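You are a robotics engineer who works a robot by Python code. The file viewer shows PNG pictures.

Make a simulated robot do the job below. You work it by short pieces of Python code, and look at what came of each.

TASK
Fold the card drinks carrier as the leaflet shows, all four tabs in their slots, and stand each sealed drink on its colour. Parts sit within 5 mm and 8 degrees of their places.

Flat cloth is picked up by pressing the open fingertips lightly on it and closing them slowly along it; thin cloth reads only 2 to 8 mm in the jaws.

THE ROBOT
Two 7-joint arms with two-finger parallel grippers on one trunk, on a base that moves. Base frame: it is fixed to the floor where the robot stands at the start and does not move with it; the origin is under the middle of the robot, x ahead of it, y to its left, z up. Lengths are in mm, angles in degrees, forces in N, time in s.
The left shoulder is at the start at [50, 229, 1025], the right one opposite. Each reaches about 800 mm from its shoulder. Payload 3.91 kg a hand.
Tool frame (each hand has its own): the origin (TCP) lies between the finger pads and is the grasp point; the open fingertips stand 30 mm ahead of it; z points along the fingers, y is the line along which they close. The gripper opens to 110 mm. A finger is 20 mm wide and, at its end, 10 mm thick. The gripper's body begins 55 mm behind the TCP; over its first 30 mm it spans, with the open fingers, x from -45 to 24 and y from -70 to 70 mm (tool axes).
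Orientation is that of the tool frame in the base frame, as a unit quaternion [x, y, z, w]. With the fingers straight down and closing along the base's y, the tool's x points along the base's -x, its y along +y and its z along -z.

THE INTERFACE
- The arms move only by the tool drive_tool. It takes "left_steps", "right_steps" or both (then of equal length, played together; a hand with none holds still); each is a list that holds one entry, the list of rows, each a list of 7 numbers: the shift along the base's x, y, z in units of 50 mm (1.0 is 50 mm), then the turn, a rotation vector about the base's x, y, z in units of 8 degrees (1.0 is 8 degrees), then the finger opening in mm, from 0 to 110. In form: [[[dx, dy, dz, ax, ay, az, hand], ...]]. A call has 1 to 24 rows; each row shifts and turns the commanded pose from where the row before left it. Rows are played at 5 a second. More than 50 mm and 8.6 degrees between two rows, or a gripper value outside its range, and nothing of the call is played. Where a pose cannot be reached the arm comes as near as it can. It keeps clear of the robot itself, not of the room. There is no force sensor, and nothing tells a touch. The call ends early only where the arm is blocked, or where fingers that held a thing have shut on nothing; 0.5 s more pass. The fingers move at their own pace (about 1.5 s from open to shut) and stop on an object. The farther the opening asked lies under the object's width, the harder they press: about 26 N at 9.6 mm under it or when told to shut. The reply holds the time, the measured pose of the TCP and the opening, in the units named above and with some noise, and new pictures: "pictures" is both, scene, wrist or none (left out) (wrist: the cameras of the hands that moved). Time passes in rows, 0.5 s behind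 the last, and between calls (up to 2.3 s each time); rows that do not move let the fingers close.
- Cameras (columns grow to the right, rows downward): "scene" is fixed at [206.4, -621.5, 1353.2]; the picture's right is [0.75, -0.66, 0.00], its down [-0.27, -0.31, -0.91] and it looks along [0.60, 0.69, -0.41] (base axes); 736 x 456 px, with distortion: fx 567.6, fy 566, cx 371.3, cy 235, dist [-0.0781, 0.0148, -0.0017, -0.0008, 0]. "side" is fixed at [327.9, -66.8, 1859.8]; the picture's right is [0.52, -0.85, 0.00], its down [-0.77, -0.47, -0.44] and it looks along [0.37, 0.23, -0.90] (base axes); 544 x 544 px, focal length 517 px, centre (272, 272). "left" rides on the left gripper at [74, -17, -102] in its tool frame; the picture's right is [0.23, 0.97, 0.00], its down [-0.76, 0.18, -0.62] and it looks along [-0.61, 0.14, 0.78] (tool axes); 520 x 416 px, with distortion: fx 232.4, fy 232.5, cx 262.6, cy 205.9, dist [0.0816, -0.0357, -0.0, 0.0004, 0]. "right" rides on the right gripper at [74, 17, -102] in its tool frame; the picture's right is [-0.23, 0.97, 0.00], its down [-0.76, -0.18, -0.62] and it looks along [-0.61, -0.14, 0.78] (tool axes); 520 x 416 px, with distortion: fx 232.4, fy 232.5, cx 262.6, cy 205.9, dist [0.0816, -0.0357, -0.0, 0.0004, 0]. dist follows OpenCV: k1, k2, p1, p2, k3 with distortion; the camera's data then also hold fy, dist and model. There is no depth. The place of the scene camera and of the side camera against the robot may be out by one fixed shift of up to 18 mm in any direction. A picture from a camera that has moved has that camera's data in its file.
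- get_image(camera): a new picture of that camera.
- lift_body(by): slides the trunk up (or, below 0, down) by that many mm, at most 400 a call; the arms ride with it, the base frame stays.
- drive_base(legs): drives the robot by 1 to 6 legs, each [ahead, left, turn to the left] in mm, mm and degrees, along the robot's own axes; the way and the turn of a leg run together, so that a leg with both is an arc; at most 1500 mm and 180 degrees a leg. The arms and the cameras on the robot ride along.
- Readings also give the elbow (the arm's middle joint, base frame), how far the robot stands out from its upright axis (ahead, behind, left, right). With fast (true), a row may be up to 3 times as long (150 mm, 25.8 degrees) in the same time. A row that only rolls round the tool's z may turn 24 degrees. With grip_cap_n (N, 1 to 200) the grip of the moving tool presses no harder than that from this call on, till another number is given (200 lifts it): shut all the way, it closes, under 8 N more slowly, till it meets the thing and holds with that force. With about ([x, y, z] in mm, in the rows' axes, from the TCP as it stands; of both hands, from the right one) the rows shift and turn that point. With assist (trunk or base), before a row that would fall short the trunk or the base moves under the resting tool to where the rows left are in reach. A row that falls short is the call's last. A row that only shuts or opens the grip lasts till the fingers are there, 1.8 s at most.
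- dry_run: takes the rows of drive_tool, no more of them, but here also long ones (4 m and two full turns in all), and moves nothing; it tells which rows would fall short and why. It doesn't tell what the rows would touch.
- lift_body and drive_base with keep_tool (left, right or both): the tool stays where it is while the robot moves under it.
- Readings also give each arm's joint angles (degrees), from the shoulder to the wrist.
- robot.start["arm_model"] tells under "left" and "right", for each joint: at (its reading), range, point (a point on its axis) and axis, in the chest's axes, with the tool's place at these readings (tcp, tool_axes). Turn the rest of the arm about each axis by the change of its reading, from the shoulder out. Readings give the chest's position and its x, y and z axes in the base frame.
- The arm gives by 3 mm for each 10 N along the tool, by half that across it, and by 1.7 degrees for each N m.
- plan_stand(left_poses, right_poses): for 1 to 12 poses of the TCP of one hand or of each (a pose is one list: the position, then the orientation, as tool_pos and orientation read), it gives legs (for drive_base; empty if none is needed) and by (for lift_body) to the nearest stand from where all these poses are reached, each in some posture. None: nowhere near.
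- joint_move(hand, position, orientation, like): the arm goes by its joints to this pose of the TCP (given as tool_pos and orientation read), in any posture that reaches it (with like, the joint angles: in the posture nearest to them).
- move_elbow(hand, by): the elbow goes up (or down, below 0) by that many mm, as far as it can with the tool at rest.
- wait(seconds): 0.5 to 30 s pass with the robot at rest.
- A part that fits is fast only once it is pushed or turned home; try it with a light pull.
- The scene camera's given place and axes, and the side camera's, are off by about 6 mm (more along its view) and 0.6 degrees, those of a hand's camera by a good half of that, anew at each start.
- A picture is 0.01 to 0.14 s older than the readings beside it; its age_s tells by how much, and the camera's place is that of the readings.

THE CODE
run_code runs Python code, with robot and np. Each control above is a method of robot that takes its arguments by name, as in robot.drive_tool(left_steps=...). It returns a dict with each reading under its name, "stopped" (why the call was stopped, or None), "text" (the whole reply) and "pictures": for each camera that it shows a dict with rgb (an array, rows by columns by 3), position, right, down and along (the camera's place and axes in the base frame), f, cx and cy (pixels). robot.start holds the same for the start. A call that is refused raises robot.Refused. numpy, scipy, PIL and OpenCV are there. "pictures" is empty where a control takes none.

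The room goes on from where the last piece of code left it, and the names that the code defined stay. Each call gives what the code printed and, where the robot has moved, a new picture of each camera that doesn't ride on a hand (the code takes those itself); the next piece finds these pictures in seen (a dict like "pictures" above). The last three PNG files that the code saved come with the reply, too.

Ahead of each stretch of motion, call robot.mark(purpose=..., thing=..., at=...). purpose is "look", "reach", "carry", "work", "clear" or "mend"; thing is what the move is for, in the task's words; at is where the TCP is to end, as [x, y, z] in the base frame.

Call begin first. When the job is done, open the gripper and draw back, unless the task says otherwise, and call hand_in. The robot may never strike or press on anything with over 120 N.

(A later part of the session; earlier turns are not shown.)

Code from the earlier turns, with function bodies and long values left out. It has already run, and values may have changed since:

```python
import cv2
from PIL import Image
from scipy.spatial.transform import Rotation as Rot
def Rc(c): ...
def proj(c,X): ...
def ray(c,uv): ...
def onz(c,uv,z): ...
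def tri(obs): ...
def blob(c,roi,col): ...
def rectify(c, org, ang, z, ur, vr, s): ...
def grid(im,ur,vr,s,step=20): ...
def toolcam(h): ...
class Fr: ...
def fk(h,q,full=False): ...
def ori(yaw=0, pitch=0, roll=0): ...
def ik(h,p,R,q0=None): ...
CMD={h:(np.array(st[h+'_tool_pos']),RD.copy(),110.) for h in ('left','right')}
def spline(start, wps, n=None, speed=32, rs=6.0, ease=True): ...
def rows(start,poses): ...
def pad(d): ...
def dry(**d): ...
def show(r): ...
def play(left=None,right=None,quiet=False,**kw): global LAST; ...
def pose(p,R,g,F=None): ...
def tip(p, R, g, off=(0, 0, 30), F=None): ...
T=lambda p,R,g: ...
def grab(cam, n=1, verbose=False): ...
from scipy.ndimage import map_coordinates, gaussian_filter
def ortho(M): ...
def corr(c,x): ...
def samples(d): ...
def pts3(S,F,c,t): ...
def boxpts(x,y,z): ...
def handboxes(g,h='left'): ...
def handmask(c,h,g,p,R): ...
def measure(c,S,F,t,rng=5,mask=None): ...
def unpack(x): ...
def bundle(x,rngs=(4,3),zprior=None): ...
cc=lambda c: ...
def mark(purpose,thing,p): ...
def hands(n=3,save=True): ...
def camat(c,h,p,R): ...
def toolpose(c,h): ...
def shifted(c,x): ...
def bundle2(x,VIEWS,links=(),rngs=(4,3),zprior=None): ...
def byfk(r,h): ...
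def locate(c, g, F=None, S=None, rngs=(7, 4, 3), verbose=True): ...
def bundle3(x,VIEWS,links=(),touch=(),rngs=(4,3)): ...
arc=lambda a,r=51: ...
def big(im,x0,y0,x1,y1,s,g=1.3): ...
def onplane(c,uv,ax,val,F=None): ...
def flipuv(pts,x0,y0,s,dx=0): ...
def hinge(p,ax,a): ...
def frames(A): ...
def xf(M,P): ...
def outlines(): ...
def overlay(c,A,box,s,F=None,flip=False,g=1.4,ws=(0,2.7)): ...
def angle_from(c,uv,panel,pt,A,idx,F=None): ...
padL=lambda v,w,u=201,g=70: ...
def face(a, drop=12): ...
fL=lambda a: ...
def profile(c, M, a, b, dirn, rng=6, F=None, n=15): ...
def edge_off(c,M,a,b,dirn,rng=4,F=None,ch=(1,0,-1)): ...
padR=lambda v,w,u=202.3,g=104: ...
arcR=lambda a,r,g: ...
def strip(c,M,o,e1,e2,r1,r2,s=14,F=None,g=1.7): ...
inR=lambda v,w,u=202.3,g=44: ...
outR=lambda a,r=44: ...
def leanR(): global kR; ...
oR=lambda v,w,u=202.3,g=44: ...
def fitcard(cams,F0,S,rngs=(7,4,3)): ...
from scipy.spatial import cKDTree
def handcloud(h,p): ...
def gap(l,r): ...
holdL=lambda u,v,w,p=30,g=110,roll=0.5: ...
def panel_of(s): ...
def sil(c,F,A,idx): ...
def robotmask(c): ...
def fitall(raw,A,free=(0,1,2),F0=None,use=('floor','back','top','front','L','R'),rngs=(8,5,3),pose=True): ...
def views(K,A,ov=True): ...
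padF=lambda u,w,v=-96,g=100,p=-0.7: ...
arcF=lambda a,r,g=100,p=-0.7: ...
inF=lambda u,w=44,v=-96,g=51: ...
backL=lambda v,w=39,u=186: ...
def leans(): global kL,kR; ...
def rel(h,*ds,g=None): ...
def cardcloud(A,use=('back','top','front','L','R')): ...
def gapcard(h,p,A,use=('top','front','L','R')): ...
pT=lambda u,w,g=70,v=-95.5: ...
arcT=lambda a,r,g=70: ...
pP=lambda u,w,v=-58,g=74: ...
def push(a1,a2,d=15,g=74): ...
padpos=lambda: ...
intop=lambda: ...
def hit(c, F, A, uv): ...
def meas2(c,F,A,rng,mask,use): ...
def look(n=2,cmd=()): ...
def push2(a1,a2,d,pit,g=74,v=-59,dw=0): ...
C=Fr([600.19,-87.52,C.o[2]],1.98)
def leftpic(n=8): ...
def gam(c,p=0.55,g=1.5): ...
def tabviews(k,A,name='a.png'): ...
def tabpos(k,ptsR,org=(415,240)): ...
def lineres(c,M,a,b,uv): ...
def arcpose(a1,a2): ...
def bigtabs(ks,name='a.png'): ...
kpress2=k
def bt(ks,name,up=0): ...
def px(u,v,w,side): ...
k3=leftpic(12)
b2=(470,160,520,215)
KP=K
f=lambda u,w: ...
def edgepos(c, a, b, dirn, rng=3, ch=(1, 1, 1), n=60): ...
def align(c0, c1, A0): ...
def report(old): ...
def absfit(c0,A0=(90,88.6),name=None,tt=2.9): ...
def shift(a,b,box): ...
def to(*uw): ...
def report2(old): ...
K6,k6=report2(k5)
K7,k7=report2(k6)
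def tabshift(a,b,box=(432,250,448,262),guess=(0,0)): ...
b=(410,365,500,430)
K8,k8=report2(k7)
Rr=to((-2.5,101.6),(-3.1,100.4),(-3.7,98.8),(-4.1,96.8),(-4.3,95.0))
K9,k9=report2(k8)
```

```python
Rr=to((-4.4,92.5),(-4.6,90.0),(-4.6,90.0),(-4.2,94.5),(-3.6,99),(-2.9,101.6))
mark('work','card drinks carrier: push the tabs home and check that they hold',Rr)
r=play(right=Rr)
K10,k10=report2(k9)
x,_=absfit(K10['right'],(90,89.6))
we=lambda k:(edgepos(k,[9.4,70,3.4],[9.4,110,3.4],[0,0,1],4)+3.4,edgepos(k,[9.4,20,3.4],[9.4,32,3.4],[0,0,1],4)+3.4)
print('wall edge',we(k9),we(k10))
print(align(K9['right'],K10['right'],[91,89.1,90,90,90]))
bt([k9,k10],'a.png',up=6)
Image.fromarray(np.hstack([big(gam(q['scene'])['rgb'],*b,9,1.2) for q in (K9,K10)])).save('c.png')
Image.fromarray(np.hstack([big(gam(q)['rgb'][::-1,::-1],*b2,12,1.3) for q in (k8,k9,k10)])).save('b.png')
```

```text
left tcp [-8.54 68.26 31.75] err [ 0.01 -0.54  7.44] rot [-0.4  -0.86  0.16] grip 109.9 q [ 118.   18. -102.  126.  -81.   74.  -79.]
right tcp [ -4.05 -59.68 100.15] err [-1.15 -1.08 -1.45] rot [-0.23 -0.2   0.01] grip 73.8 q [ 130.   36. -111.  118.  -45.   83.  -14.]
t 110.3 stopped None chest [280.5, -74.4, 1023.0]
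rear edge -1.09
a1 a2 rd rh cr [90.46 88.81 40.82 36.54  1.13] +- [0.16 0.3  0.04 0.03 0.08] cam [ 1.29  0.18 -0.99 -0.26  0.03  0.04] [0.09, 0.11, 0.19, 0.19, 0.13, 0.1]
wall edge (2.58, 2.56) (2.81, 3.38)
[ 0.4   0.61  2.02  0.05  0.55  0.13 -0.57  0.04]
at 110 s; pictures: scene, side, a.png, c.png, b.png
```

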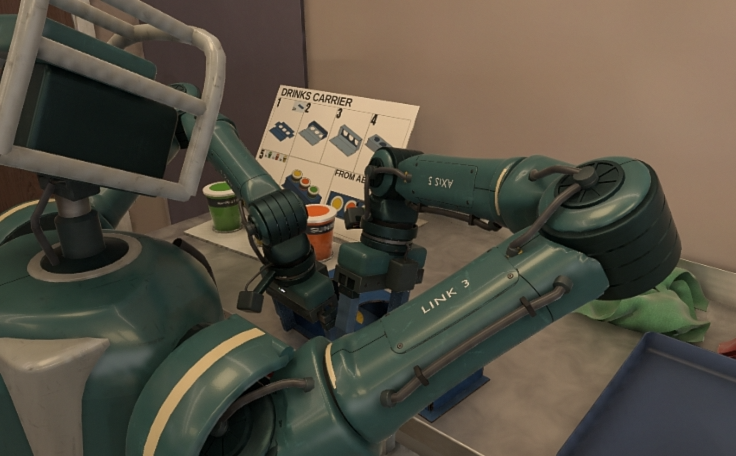

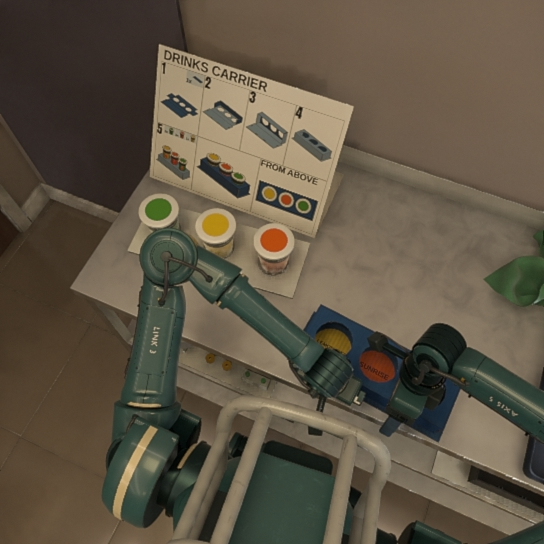

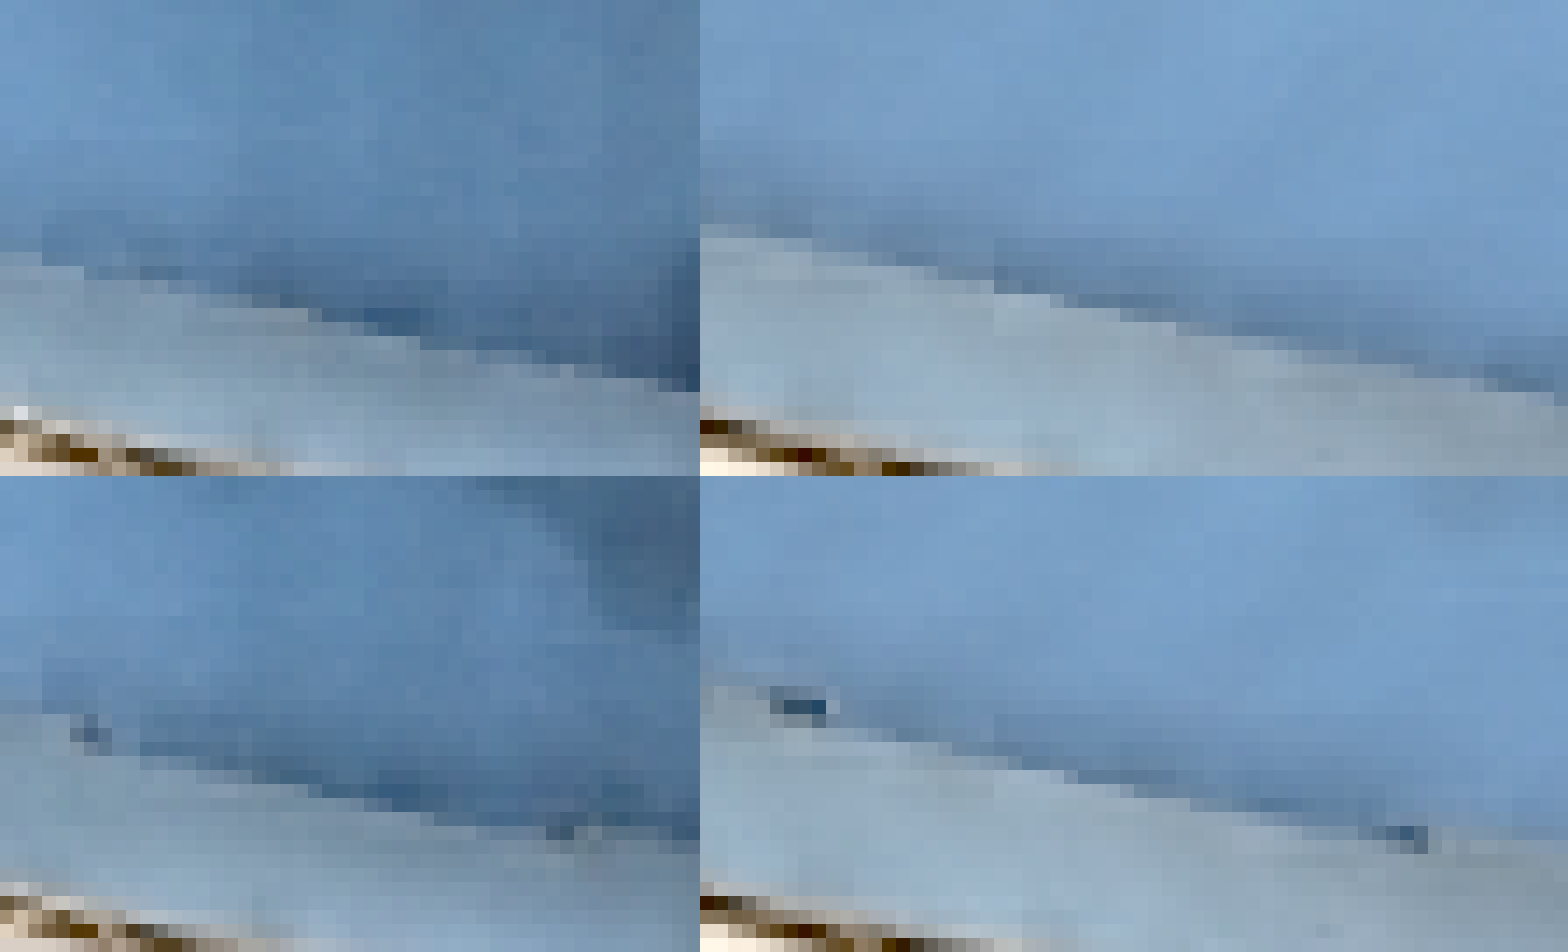

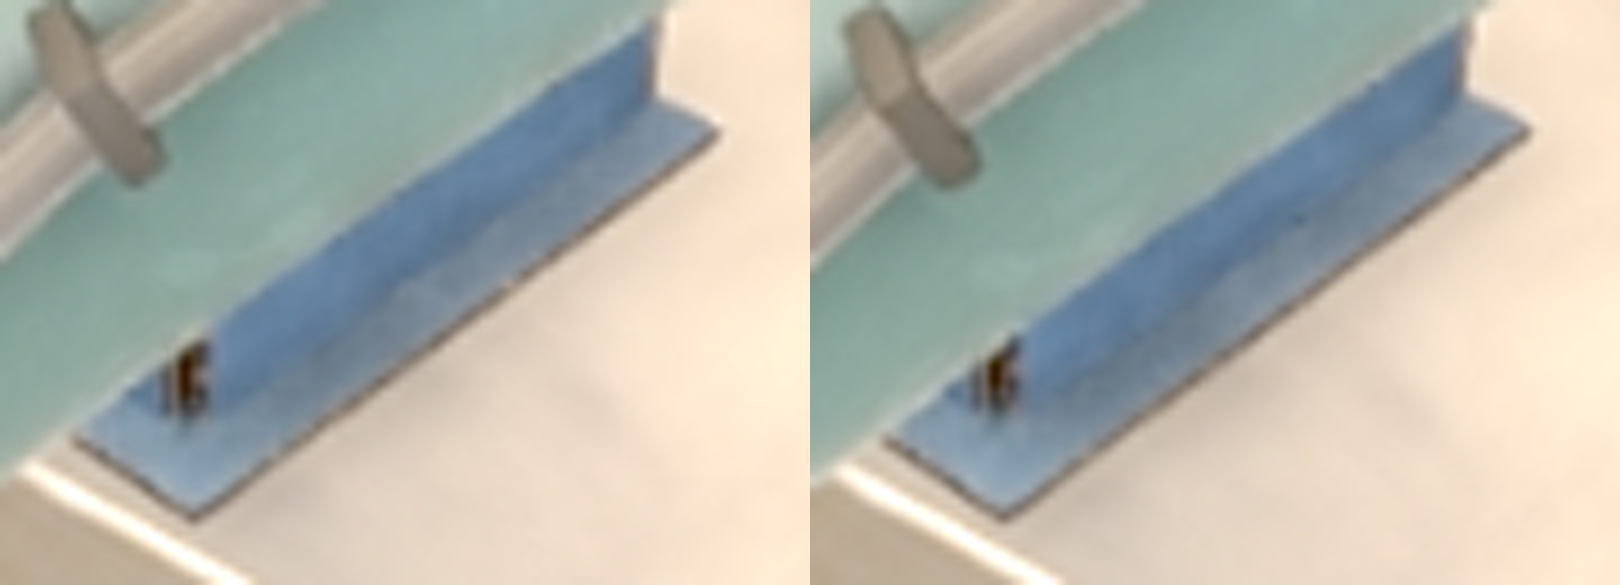

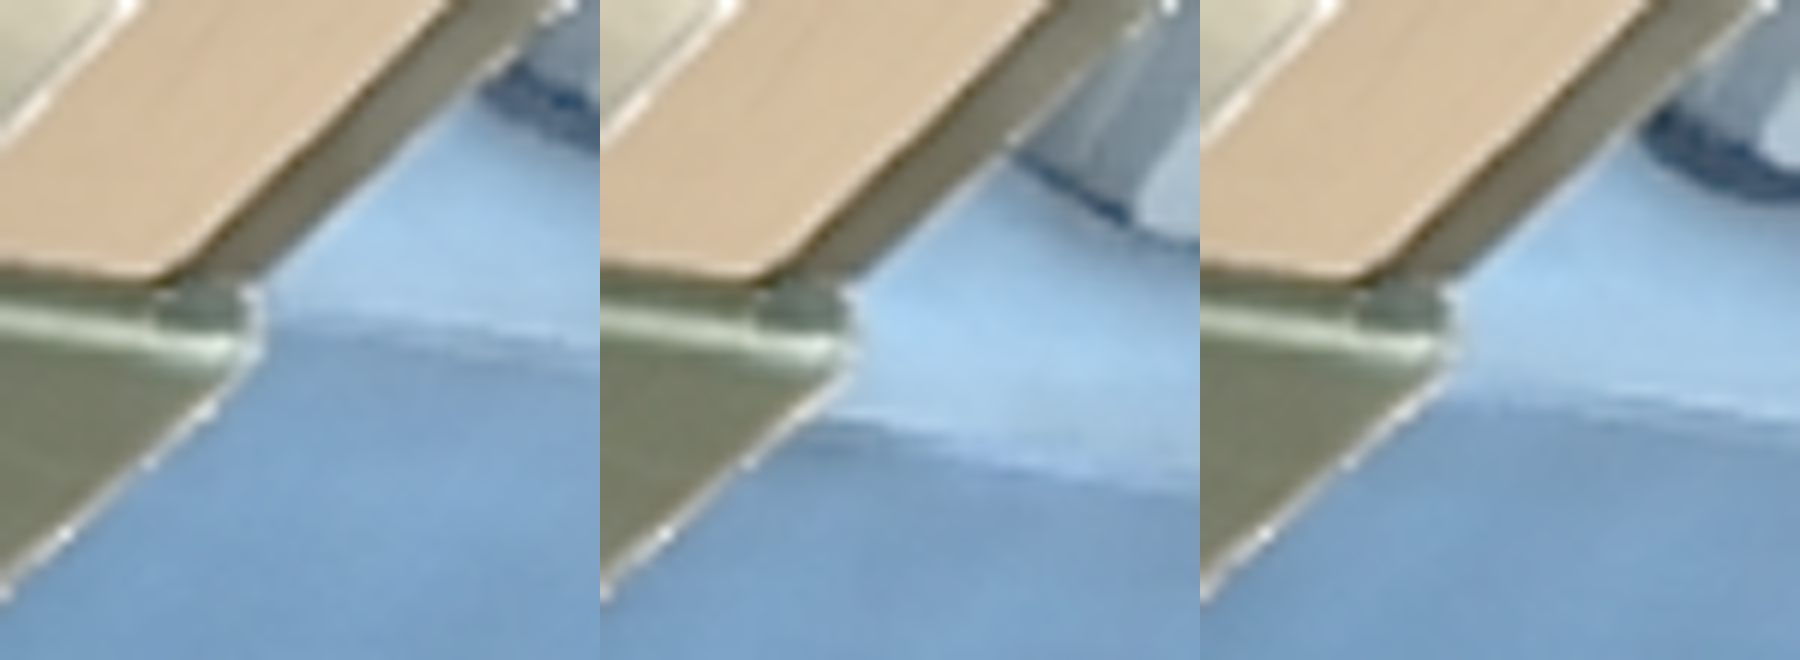

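```python
Rr=to((-2.4,102.3),(-2.0,102.9))
mark('clear','card drinks carrier: check that the tabs hold',Rr)
r=play(right=Rr)
K11,k11=report2(k10)
x,_=absfit(K11['right'],(90,89.2))
print('wall edge',we(k10),we(k11))
print(align(K9['right'],K11['right'],[91,89.1,90,90,90]))
bt([k10,k11],'a.png',up=6)
Image.fromarray(np.hstack([big(gam(q)['rgb'][::-1,::-1],*b2,12,1.3) for q in (k9,k10,k11)])).save('b.png')
```

```text
left tcp [-8.54 68.26 31.75] err [ 0.01 -0.54  7.44] rot [-0.4  -0.86  0.16] grip 109.9 q [ 118.   18. -102.  126.  -81.   74.  -79.]
right tcp [ -4.45 -59.66 100.95] err [-2.45 -1.06 -1.95] rot [-0.31  0.04  0.02] grip 73.8 q [ 130.   36. -111.  118.  -45.   83.  -14.]
t 111.1 stopped None chest [280.4, -74.4, 1023.2]
rear edge -0.25
a1 a2 rd rh cr [89.36 89.38 40.78 36.53  1.07] +- [0.17 0.29 0.04 0.03 0.08] cam [ 1.3  -0.02 -0.54 -0.48  0.07 -0.07] [0.1, 0.1, 0.11, 0.15, 0.11, 0.1]
wall edge (2.81, 3.38) (4.31, 4.72)
[ 1.2   0.57  3.4   0.05  0.68  0.15 -1.62  0.05]
at 111 s; pictures: scene, side, a.png, b.png
```

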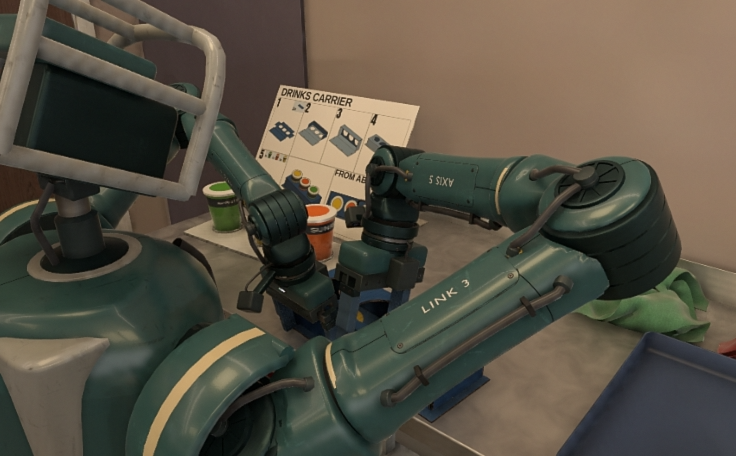

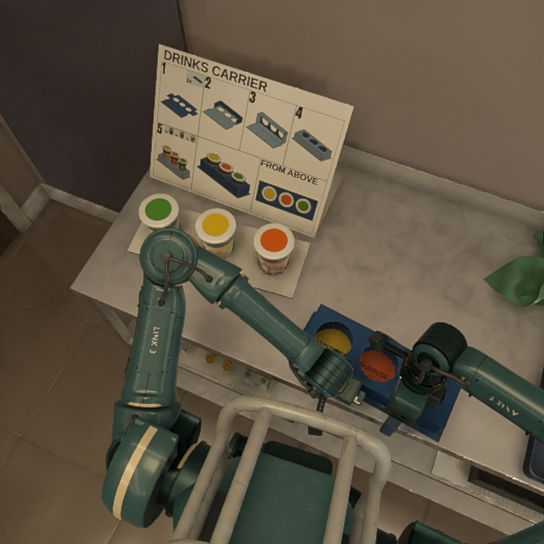

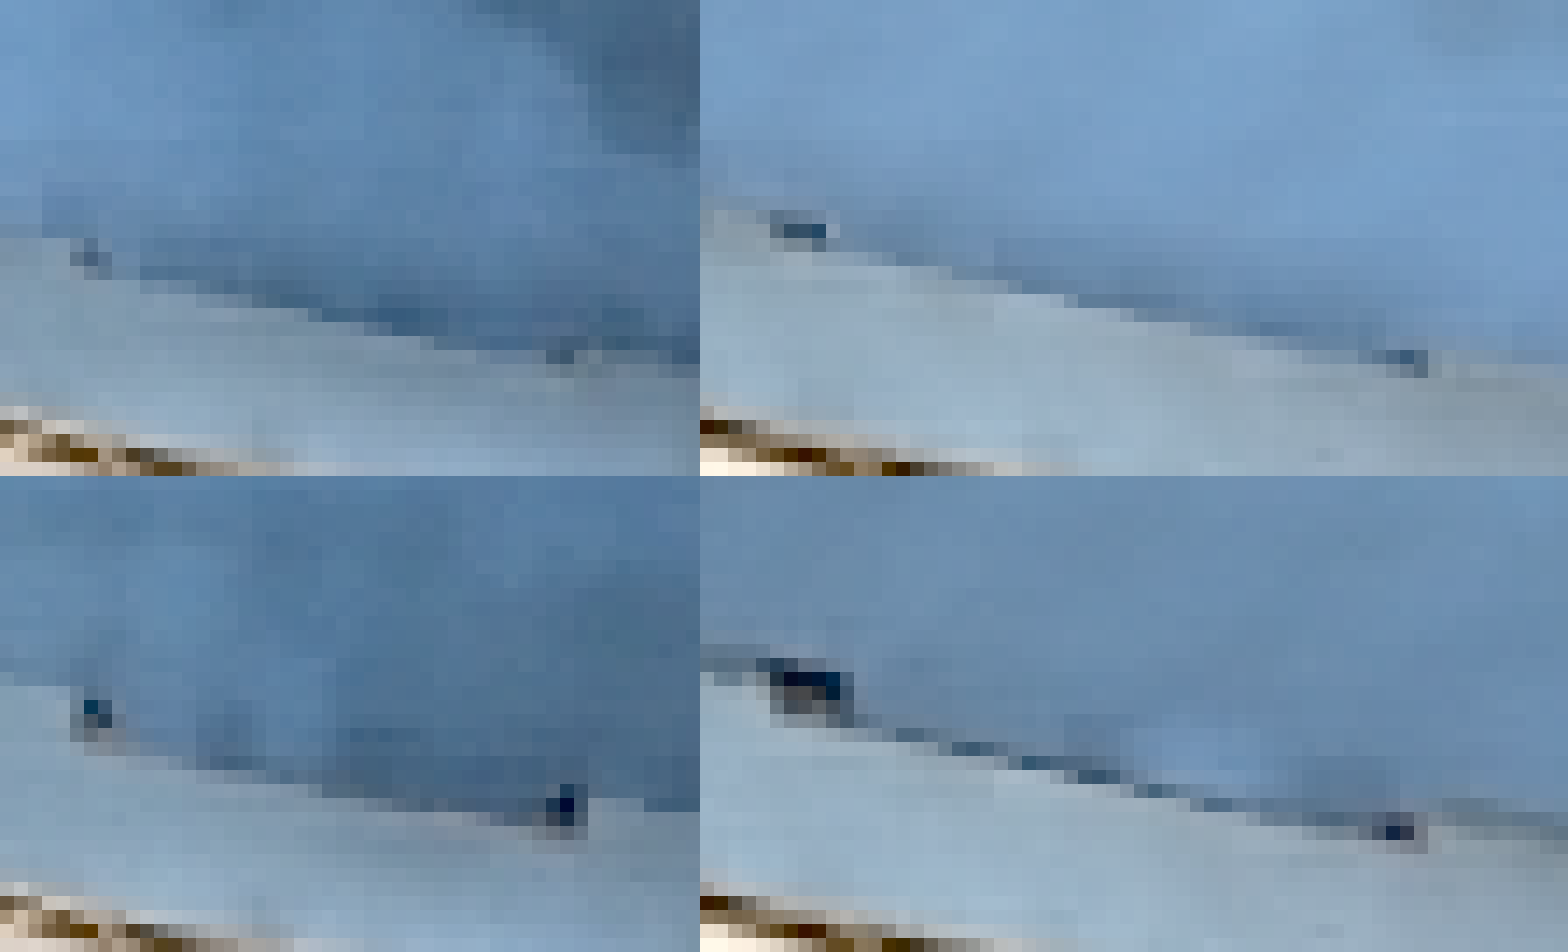

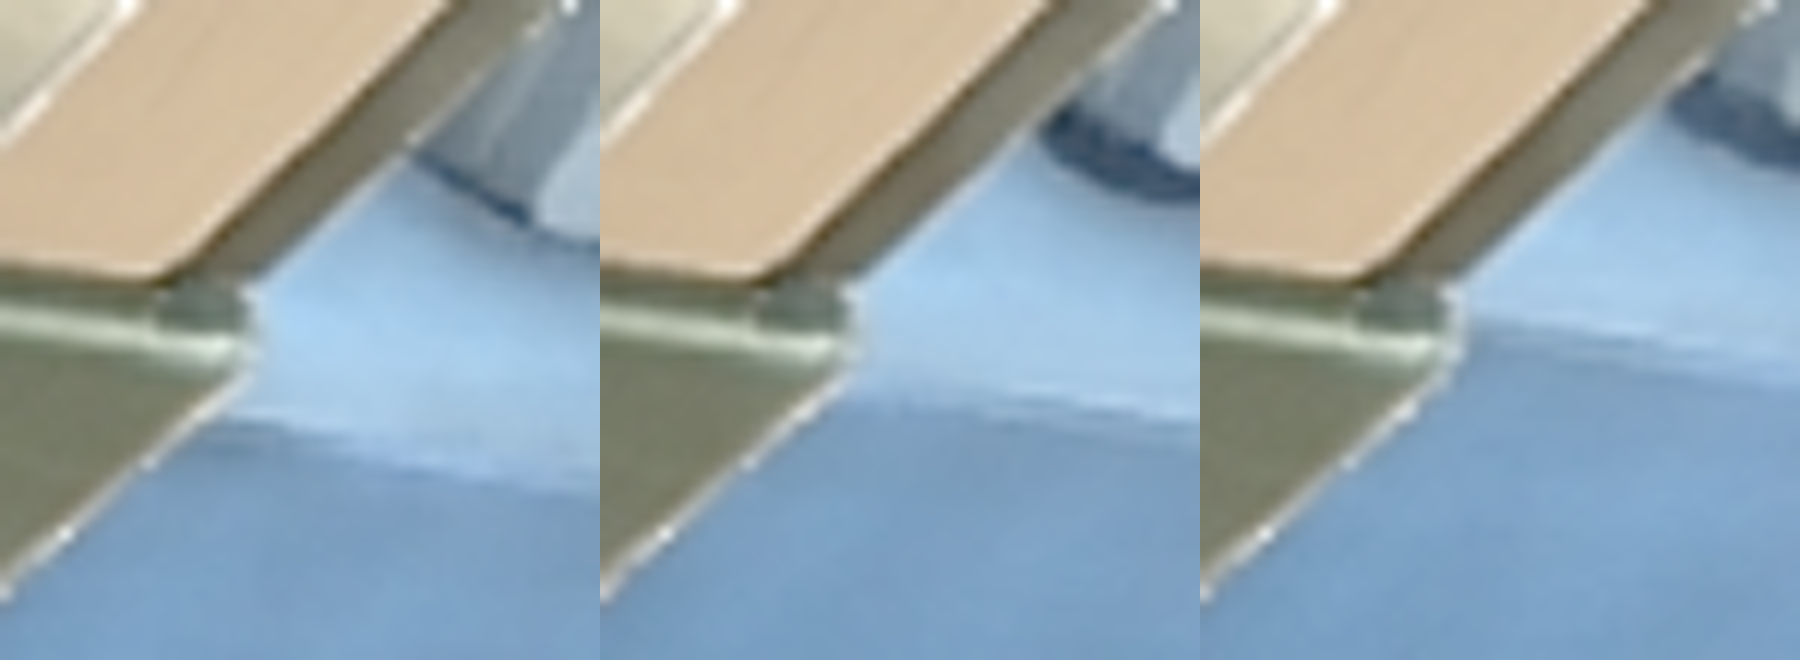

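```python
print('K8 vs K9',align(K9['right'],K8['right'],[91,89.1,90,90,90]))
Lp=(C.w([-8.54,68.3,31.75]),Rot.from_rotvec(C.R@np.radians([-.4,-1.0,.16])).as_matrix()@CMD['left'][1],110.)
for tilt in (0,1,2,3):
    Rp=tip([32.5,-58.6,57.5],ori(-90,-15+tilt),74,off=(0,47,30))
    a=handcloud('left',Lp); b_=handcloud('right',Rp); d,i=cKDTree(a).query(b_); j=d.argmin(); print(tilt,C.l(Rp[0]),round(d[j],1),C.l(a[i[j]]),C.l(b_[j]))
sd=grab('side',24)
Image.fromarray(big(sd['rgb'],145,40,360,240,7,1.25)).save('a.png')
s=grab('scene',24)
Image.fromarray(big(s['rgb'],245,80,425,200,8,1.25)).save('b.png')
Image.fromarray(big(gam(s)['rgb'],230,170,450,350,6,1.2)).save('c.png')
```

```text
K8 vs K9 [ 1.75 -0.09  3.47 -0.01  0.51  0.14 -1.87  0.23]
0 [ -5.13 -58.6   98.64] 7.9 [  9.98  20.63 182.4 ] [ 16.23  23.69 186.09]
1 [ -5.85 -58.6   97.98] 6.1 [  9.98  20.63 182.4 ] [ 13.99  23.69 185.79]
2 [ -6.55 -58.6   97.3 ] 4.7 [  9.98  20.63 182.4 ] [ 11.75  23.69 185.45]
3 [ -7.24 -58.6   96.62] 4.1 [  9.98  20.63 182.4 ] [  9.52  23.69 185.07]
at 111 s; pictures: a.png, b.png, c.png
```

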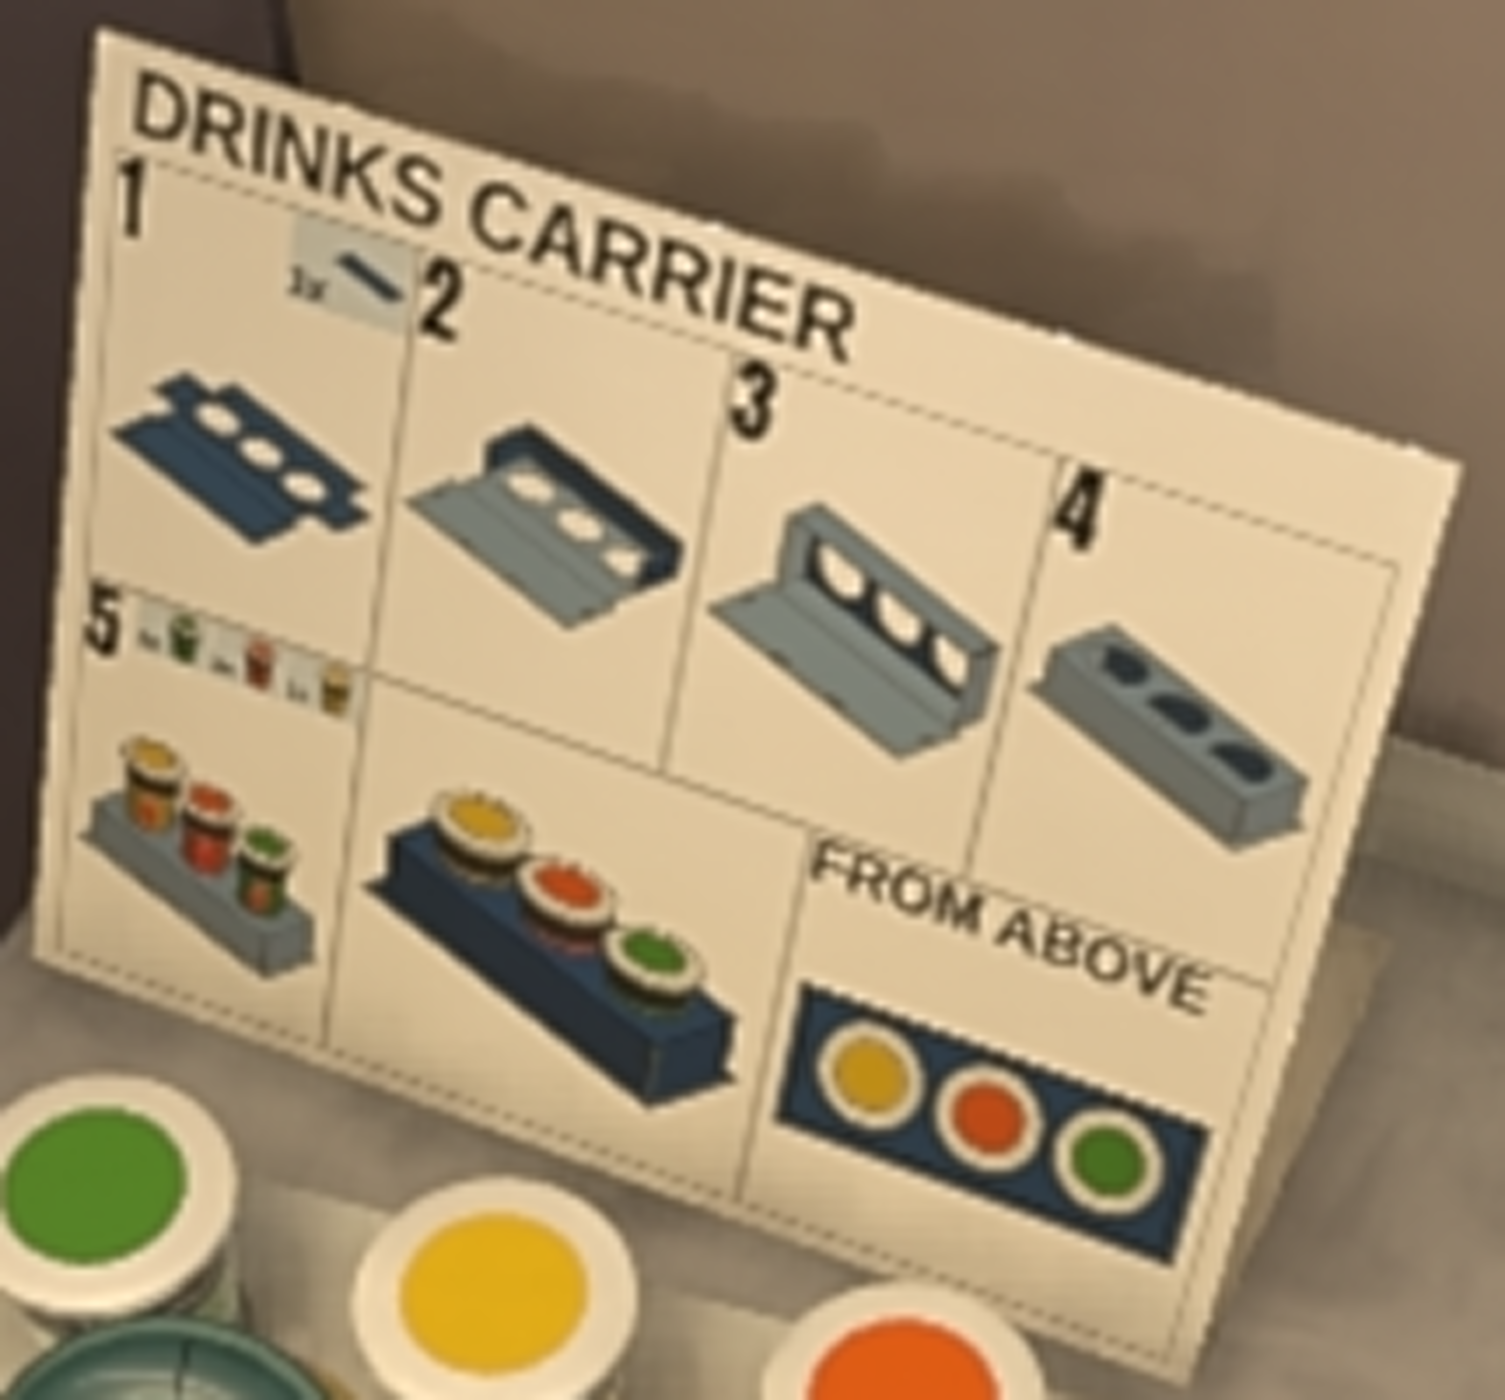

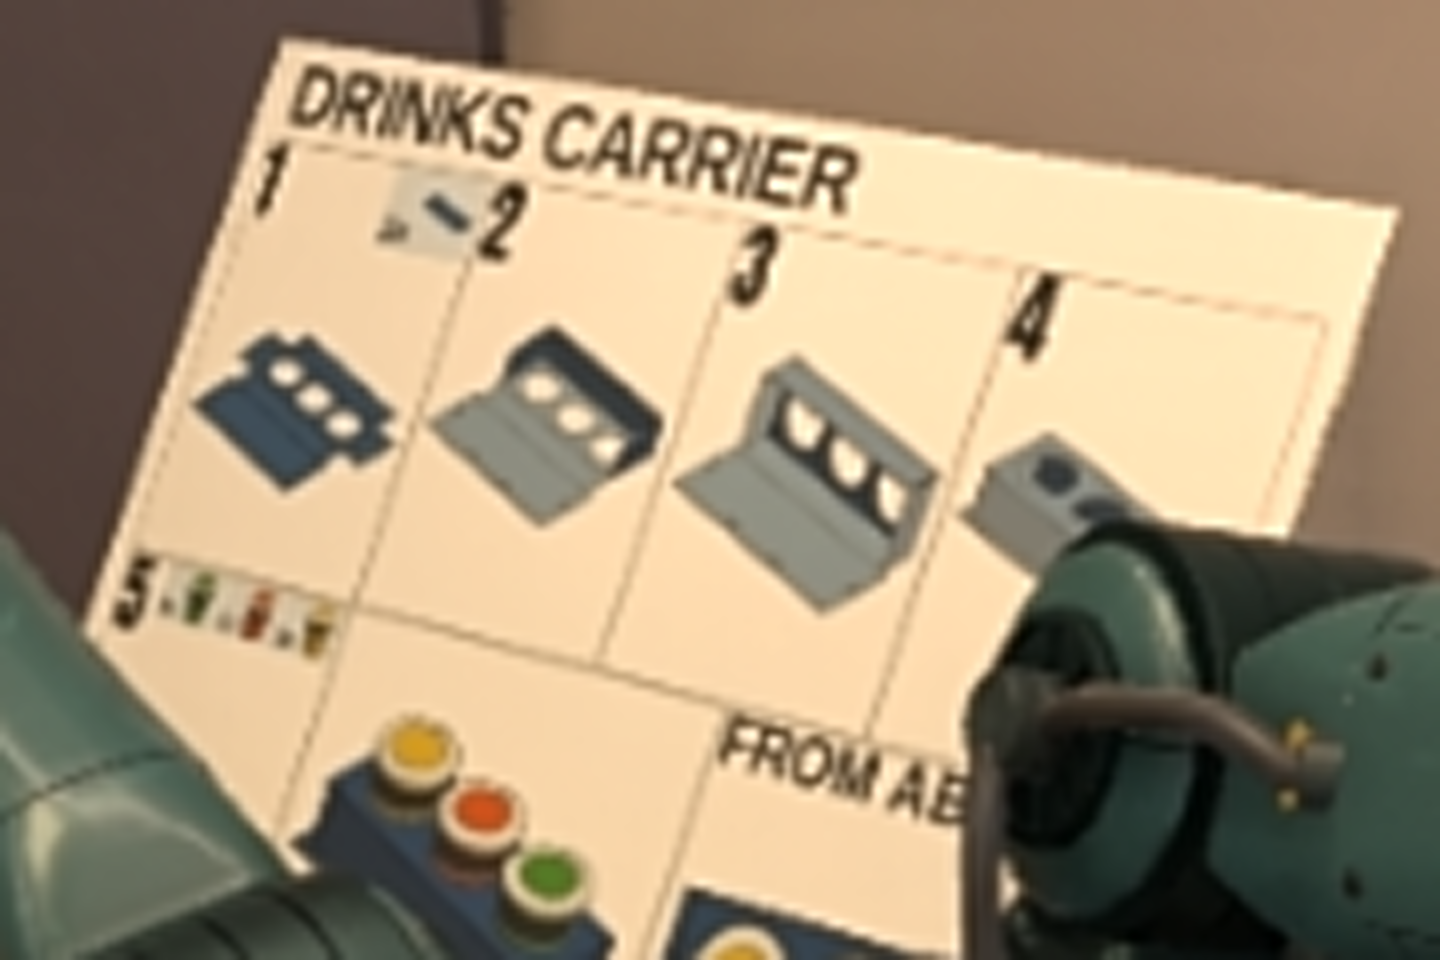

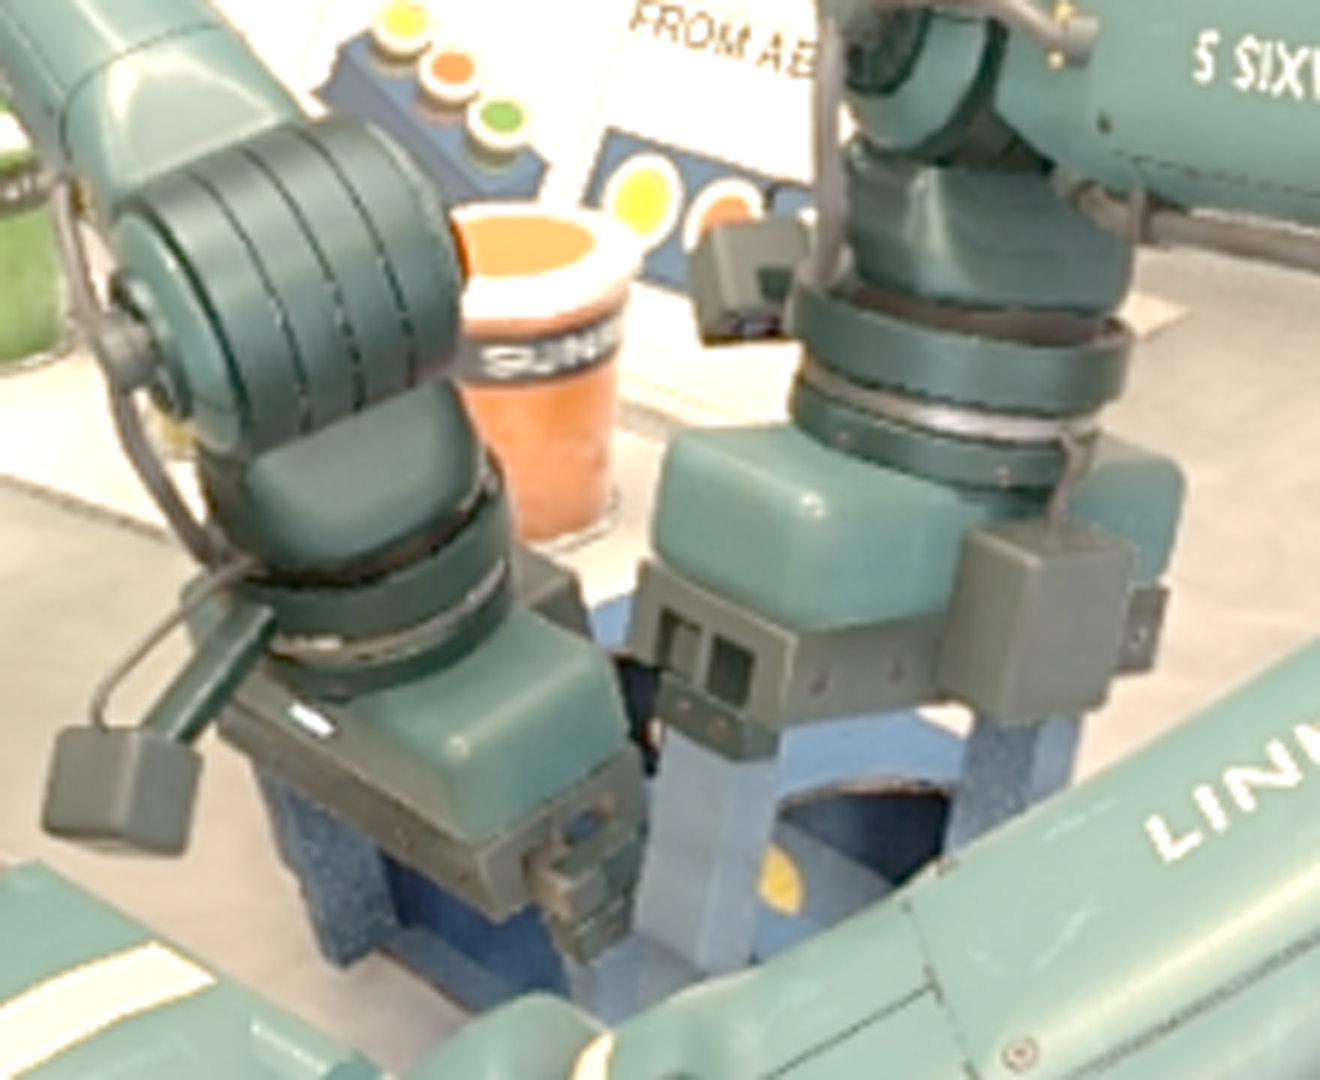

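```python
Rr=to((-2.0,102.0),(-2.3,100.6),(-2.8,98.5),(-3.0,95),(-3.0,90),(-3.0,86),(-3.0,84))
mark('work','card drinks carrier: press the tabs home firmly',Rr)
r=play(right=Rr)
K12,k12=report2(k11)
x,_=absfit(K12['right'],(90.5,89.4))
print('wall edge',we(k9),we(k12))
bt([k9,k12],'a.png',up=6)
Image.fromarray(np.hstack([big(gam(q)['rgb'][::-1,::-1],*b2,12,1.3) for q in (k9,k10,k12)])).save('b.png')
d=(k12['rgb']-k9['rgb'])[::-1,::-1]
Image.fromarray(big(128+6*d,100,100,520,320,4,1.0)).save('c.png')
```

```text
left tcp [-8.74 68.26 31.75] err [-0.19 -0.53  7.44] rot [-0.39 -1.09  0.04] grip 109.9 q [ 118.   18. -103.  126.  -82.   74.  -79.]
right tcp [ -4.61 -61.16  96.15] err [-1.61 -2.56 12.15] rot [-0.03 -1.93 -0.1 ] grip 71.2 q [ 130.   36. -111.  120.  -47.   82.  -13.]
t 112.8 stopped None chest [278.8, -73.7, 1024.4]
rear edge -1.81
a1 a2 rd rh cr [90.94 89.29 40.81 36.57  1.11] +- [0.16 0.28 0.04 0.03 0.08] cam [ 0.44  0.93 -0.53 -0.37  0.05  0.07] [0.19, 0.11, 0.22, 0.1, 0.19, 0.09]
wall edge (2.58, 2.56) (2.32, 2.4299999999999997)
at 113 s; pictures: scene, side, a.png, b.png, c.png
```

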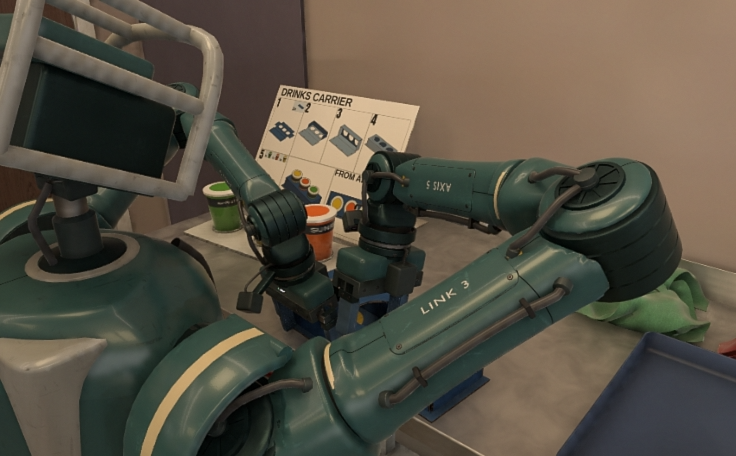

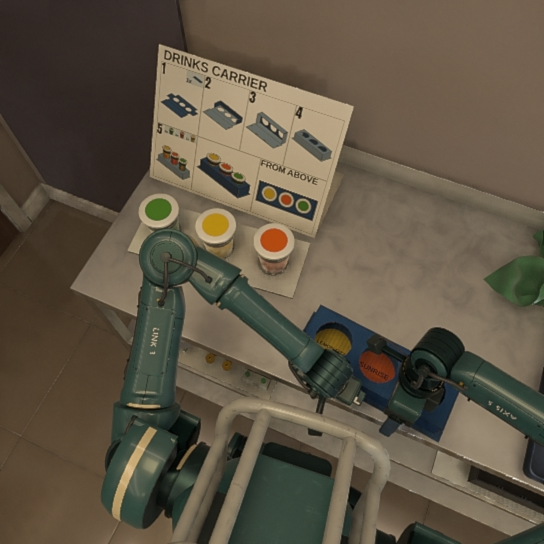

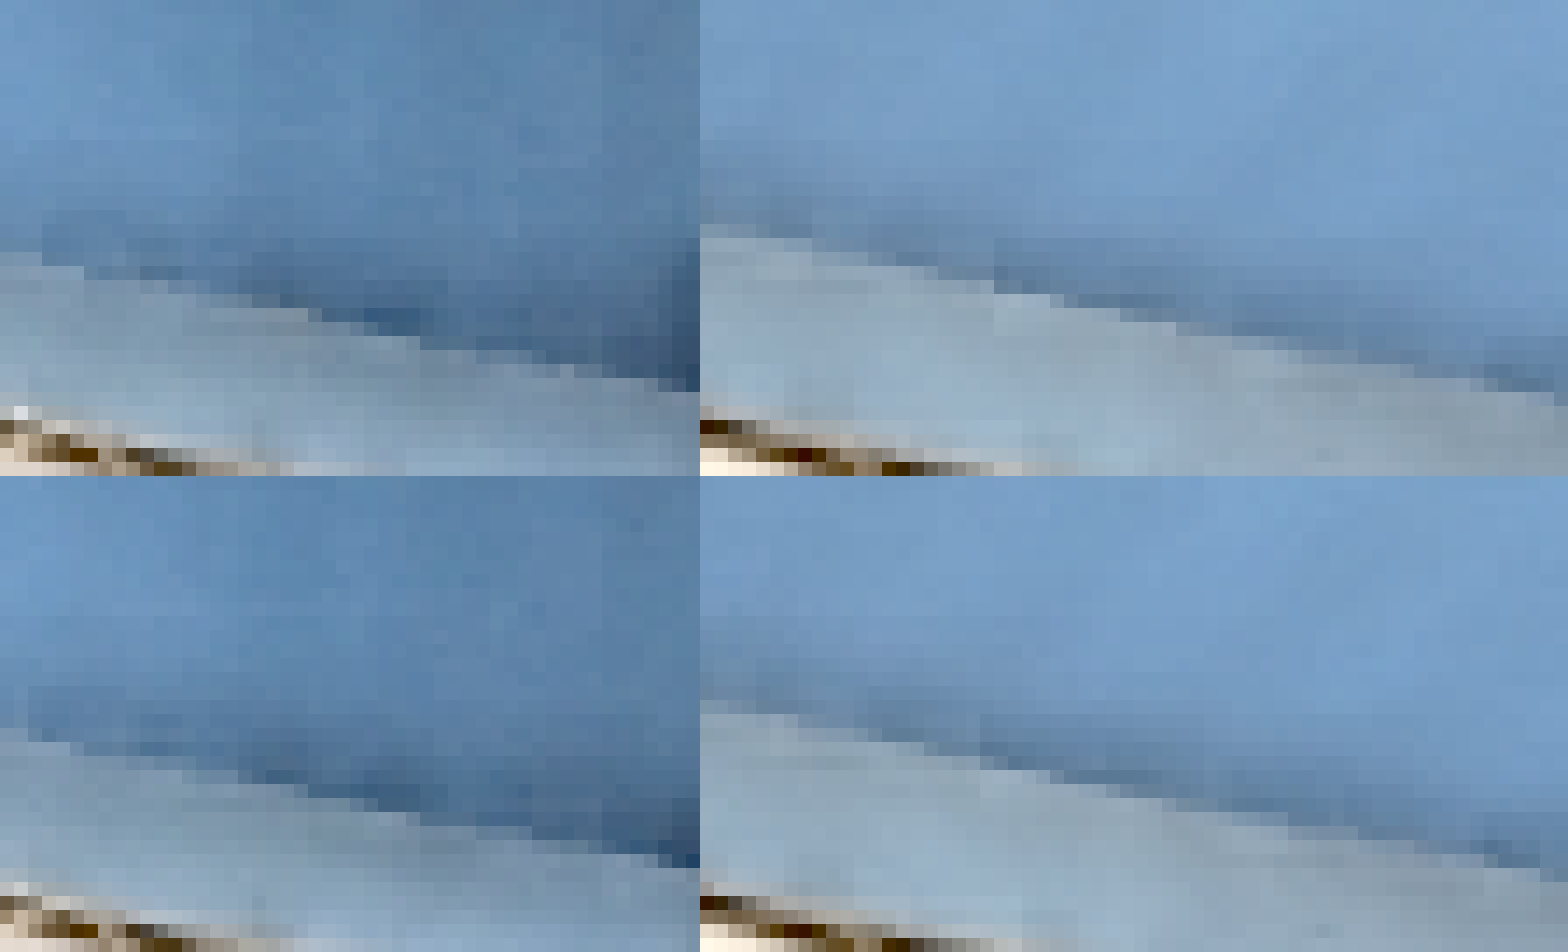

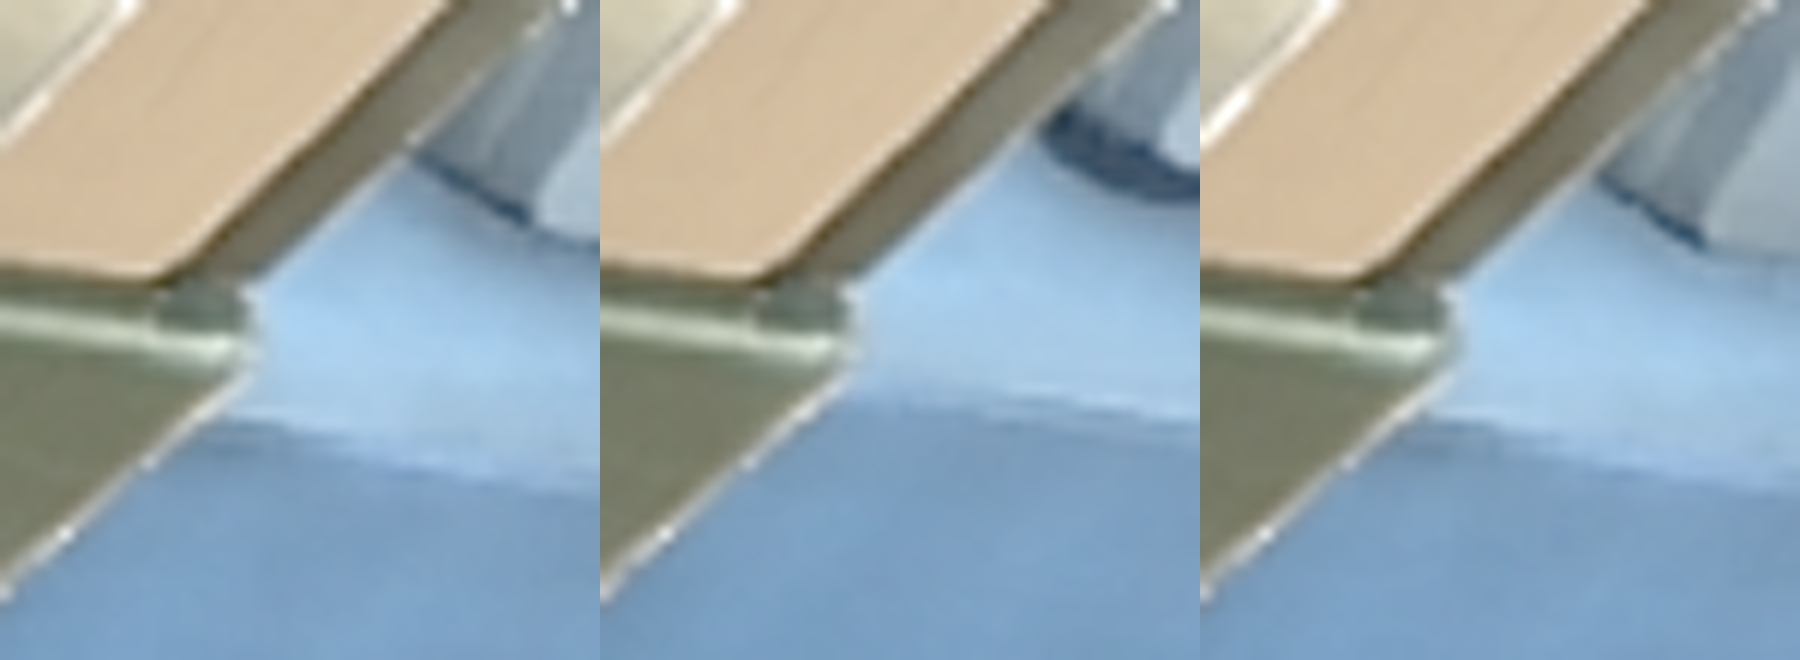

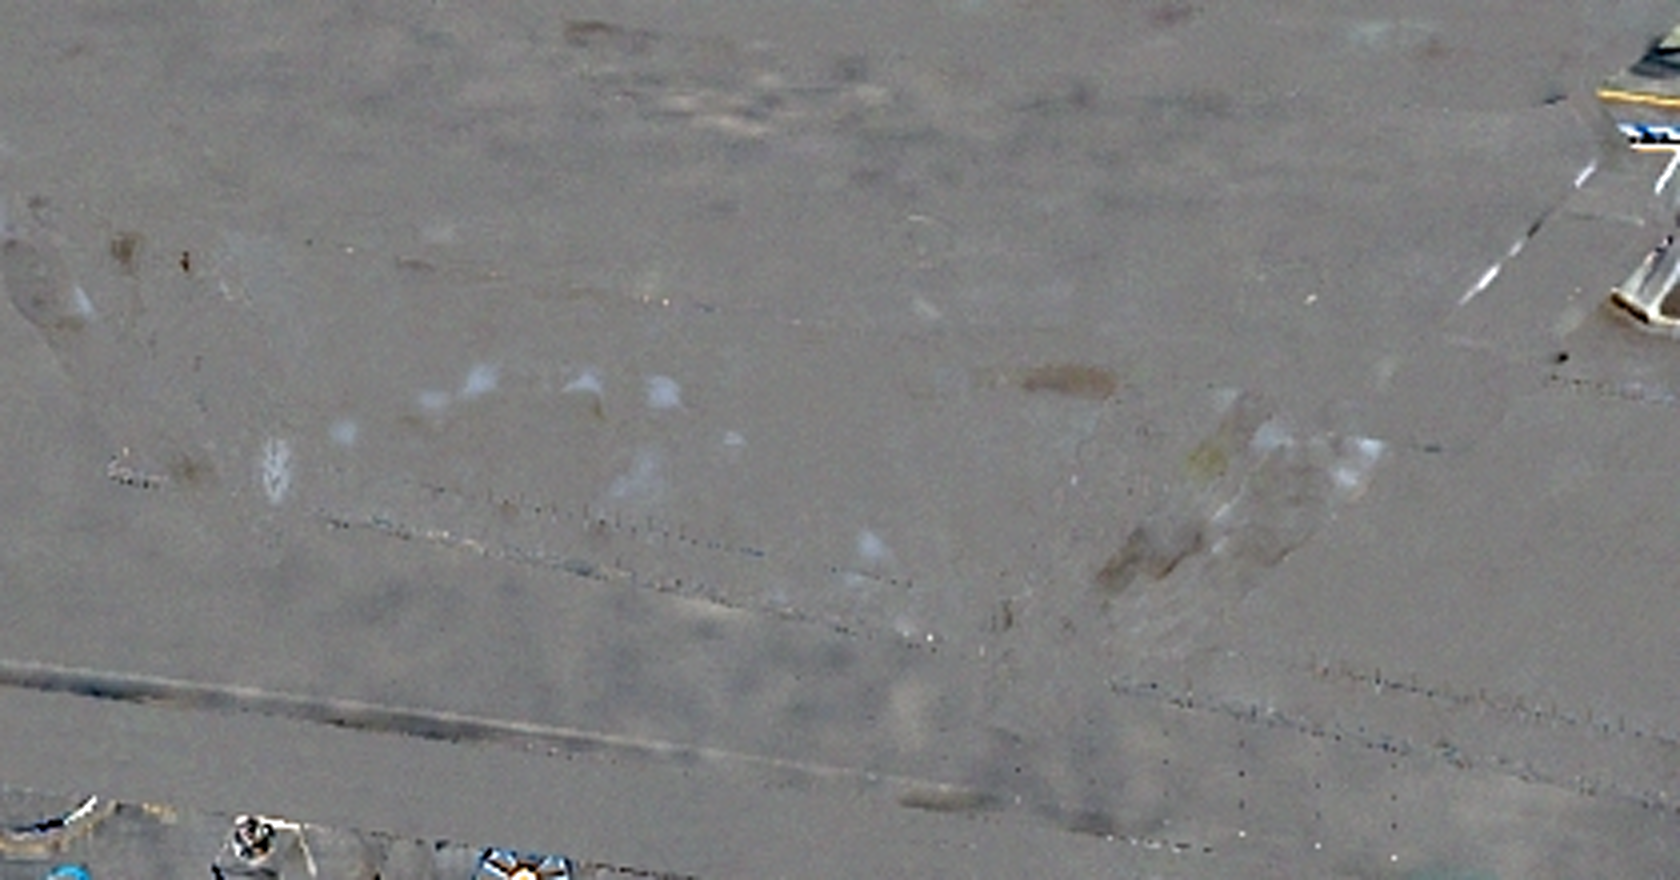

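```python
Rr=to((-3.2,88),(-3.4,94),(-3.4,99),(-2.8,101.6),(-2.0,102.8))
mark('clear','card drinks carrier: check that the tabs hold',Rr)
r=play(right=Rr)
K13,k13=report2(k12)
x,_=absfit(K13['right'],(90,89.2))
print('wall edge',we(k12),we(k13))
print(align(K11['right'],K13['right'],[89.4,89.3,90,90,90]))
bt([k11,k13],'a.png',up=6)
Image.fromarray(np.hstack([big(gam(q)['rgb'][::-1,::-1],*b2,12,1.3) for q in (k12,k11,k13)])).save('b.png')
```

```text
left tcp [-8.54 68.26 31.75] err [ 0.01 -0.54  7.44] rot [-0.29 -0.87  0.17] grip 109.9 q [ 118.   18. -102.  126.  -81.   74.  -79.]
right tcp [ -4.27 -60.27 101.95] err [-2.27 -1.67 -0.85] rot [-0.15 -0.12 -0.  ] grip 74.0 q [ 130.   36. -111.  118.  -45.   83.  -14.]
t 114.1 stopped None chest [281.3, -72.6, 1023.8]
rear edge -0.66
a1 a2 rd rh cr [89.75 89.18 40.79 36.55  1.13] +- [0.16 0.29 0.04 0.03 0.08] cam [ 1.44  0.61 -1.49 -0.32  0.06  0.09] [0.1, 0.1, 0.2, 0.12, 0.11, 0.1]
wall edge (2.32, 2.4299999999999997) (3.7199999999999998, 4.12)
[ 0.62 -0.64 -0.71 -0.   -0.    0.02  0.43  0.17]
at 114 s; pictures: scene, side, a.png, b.png
```

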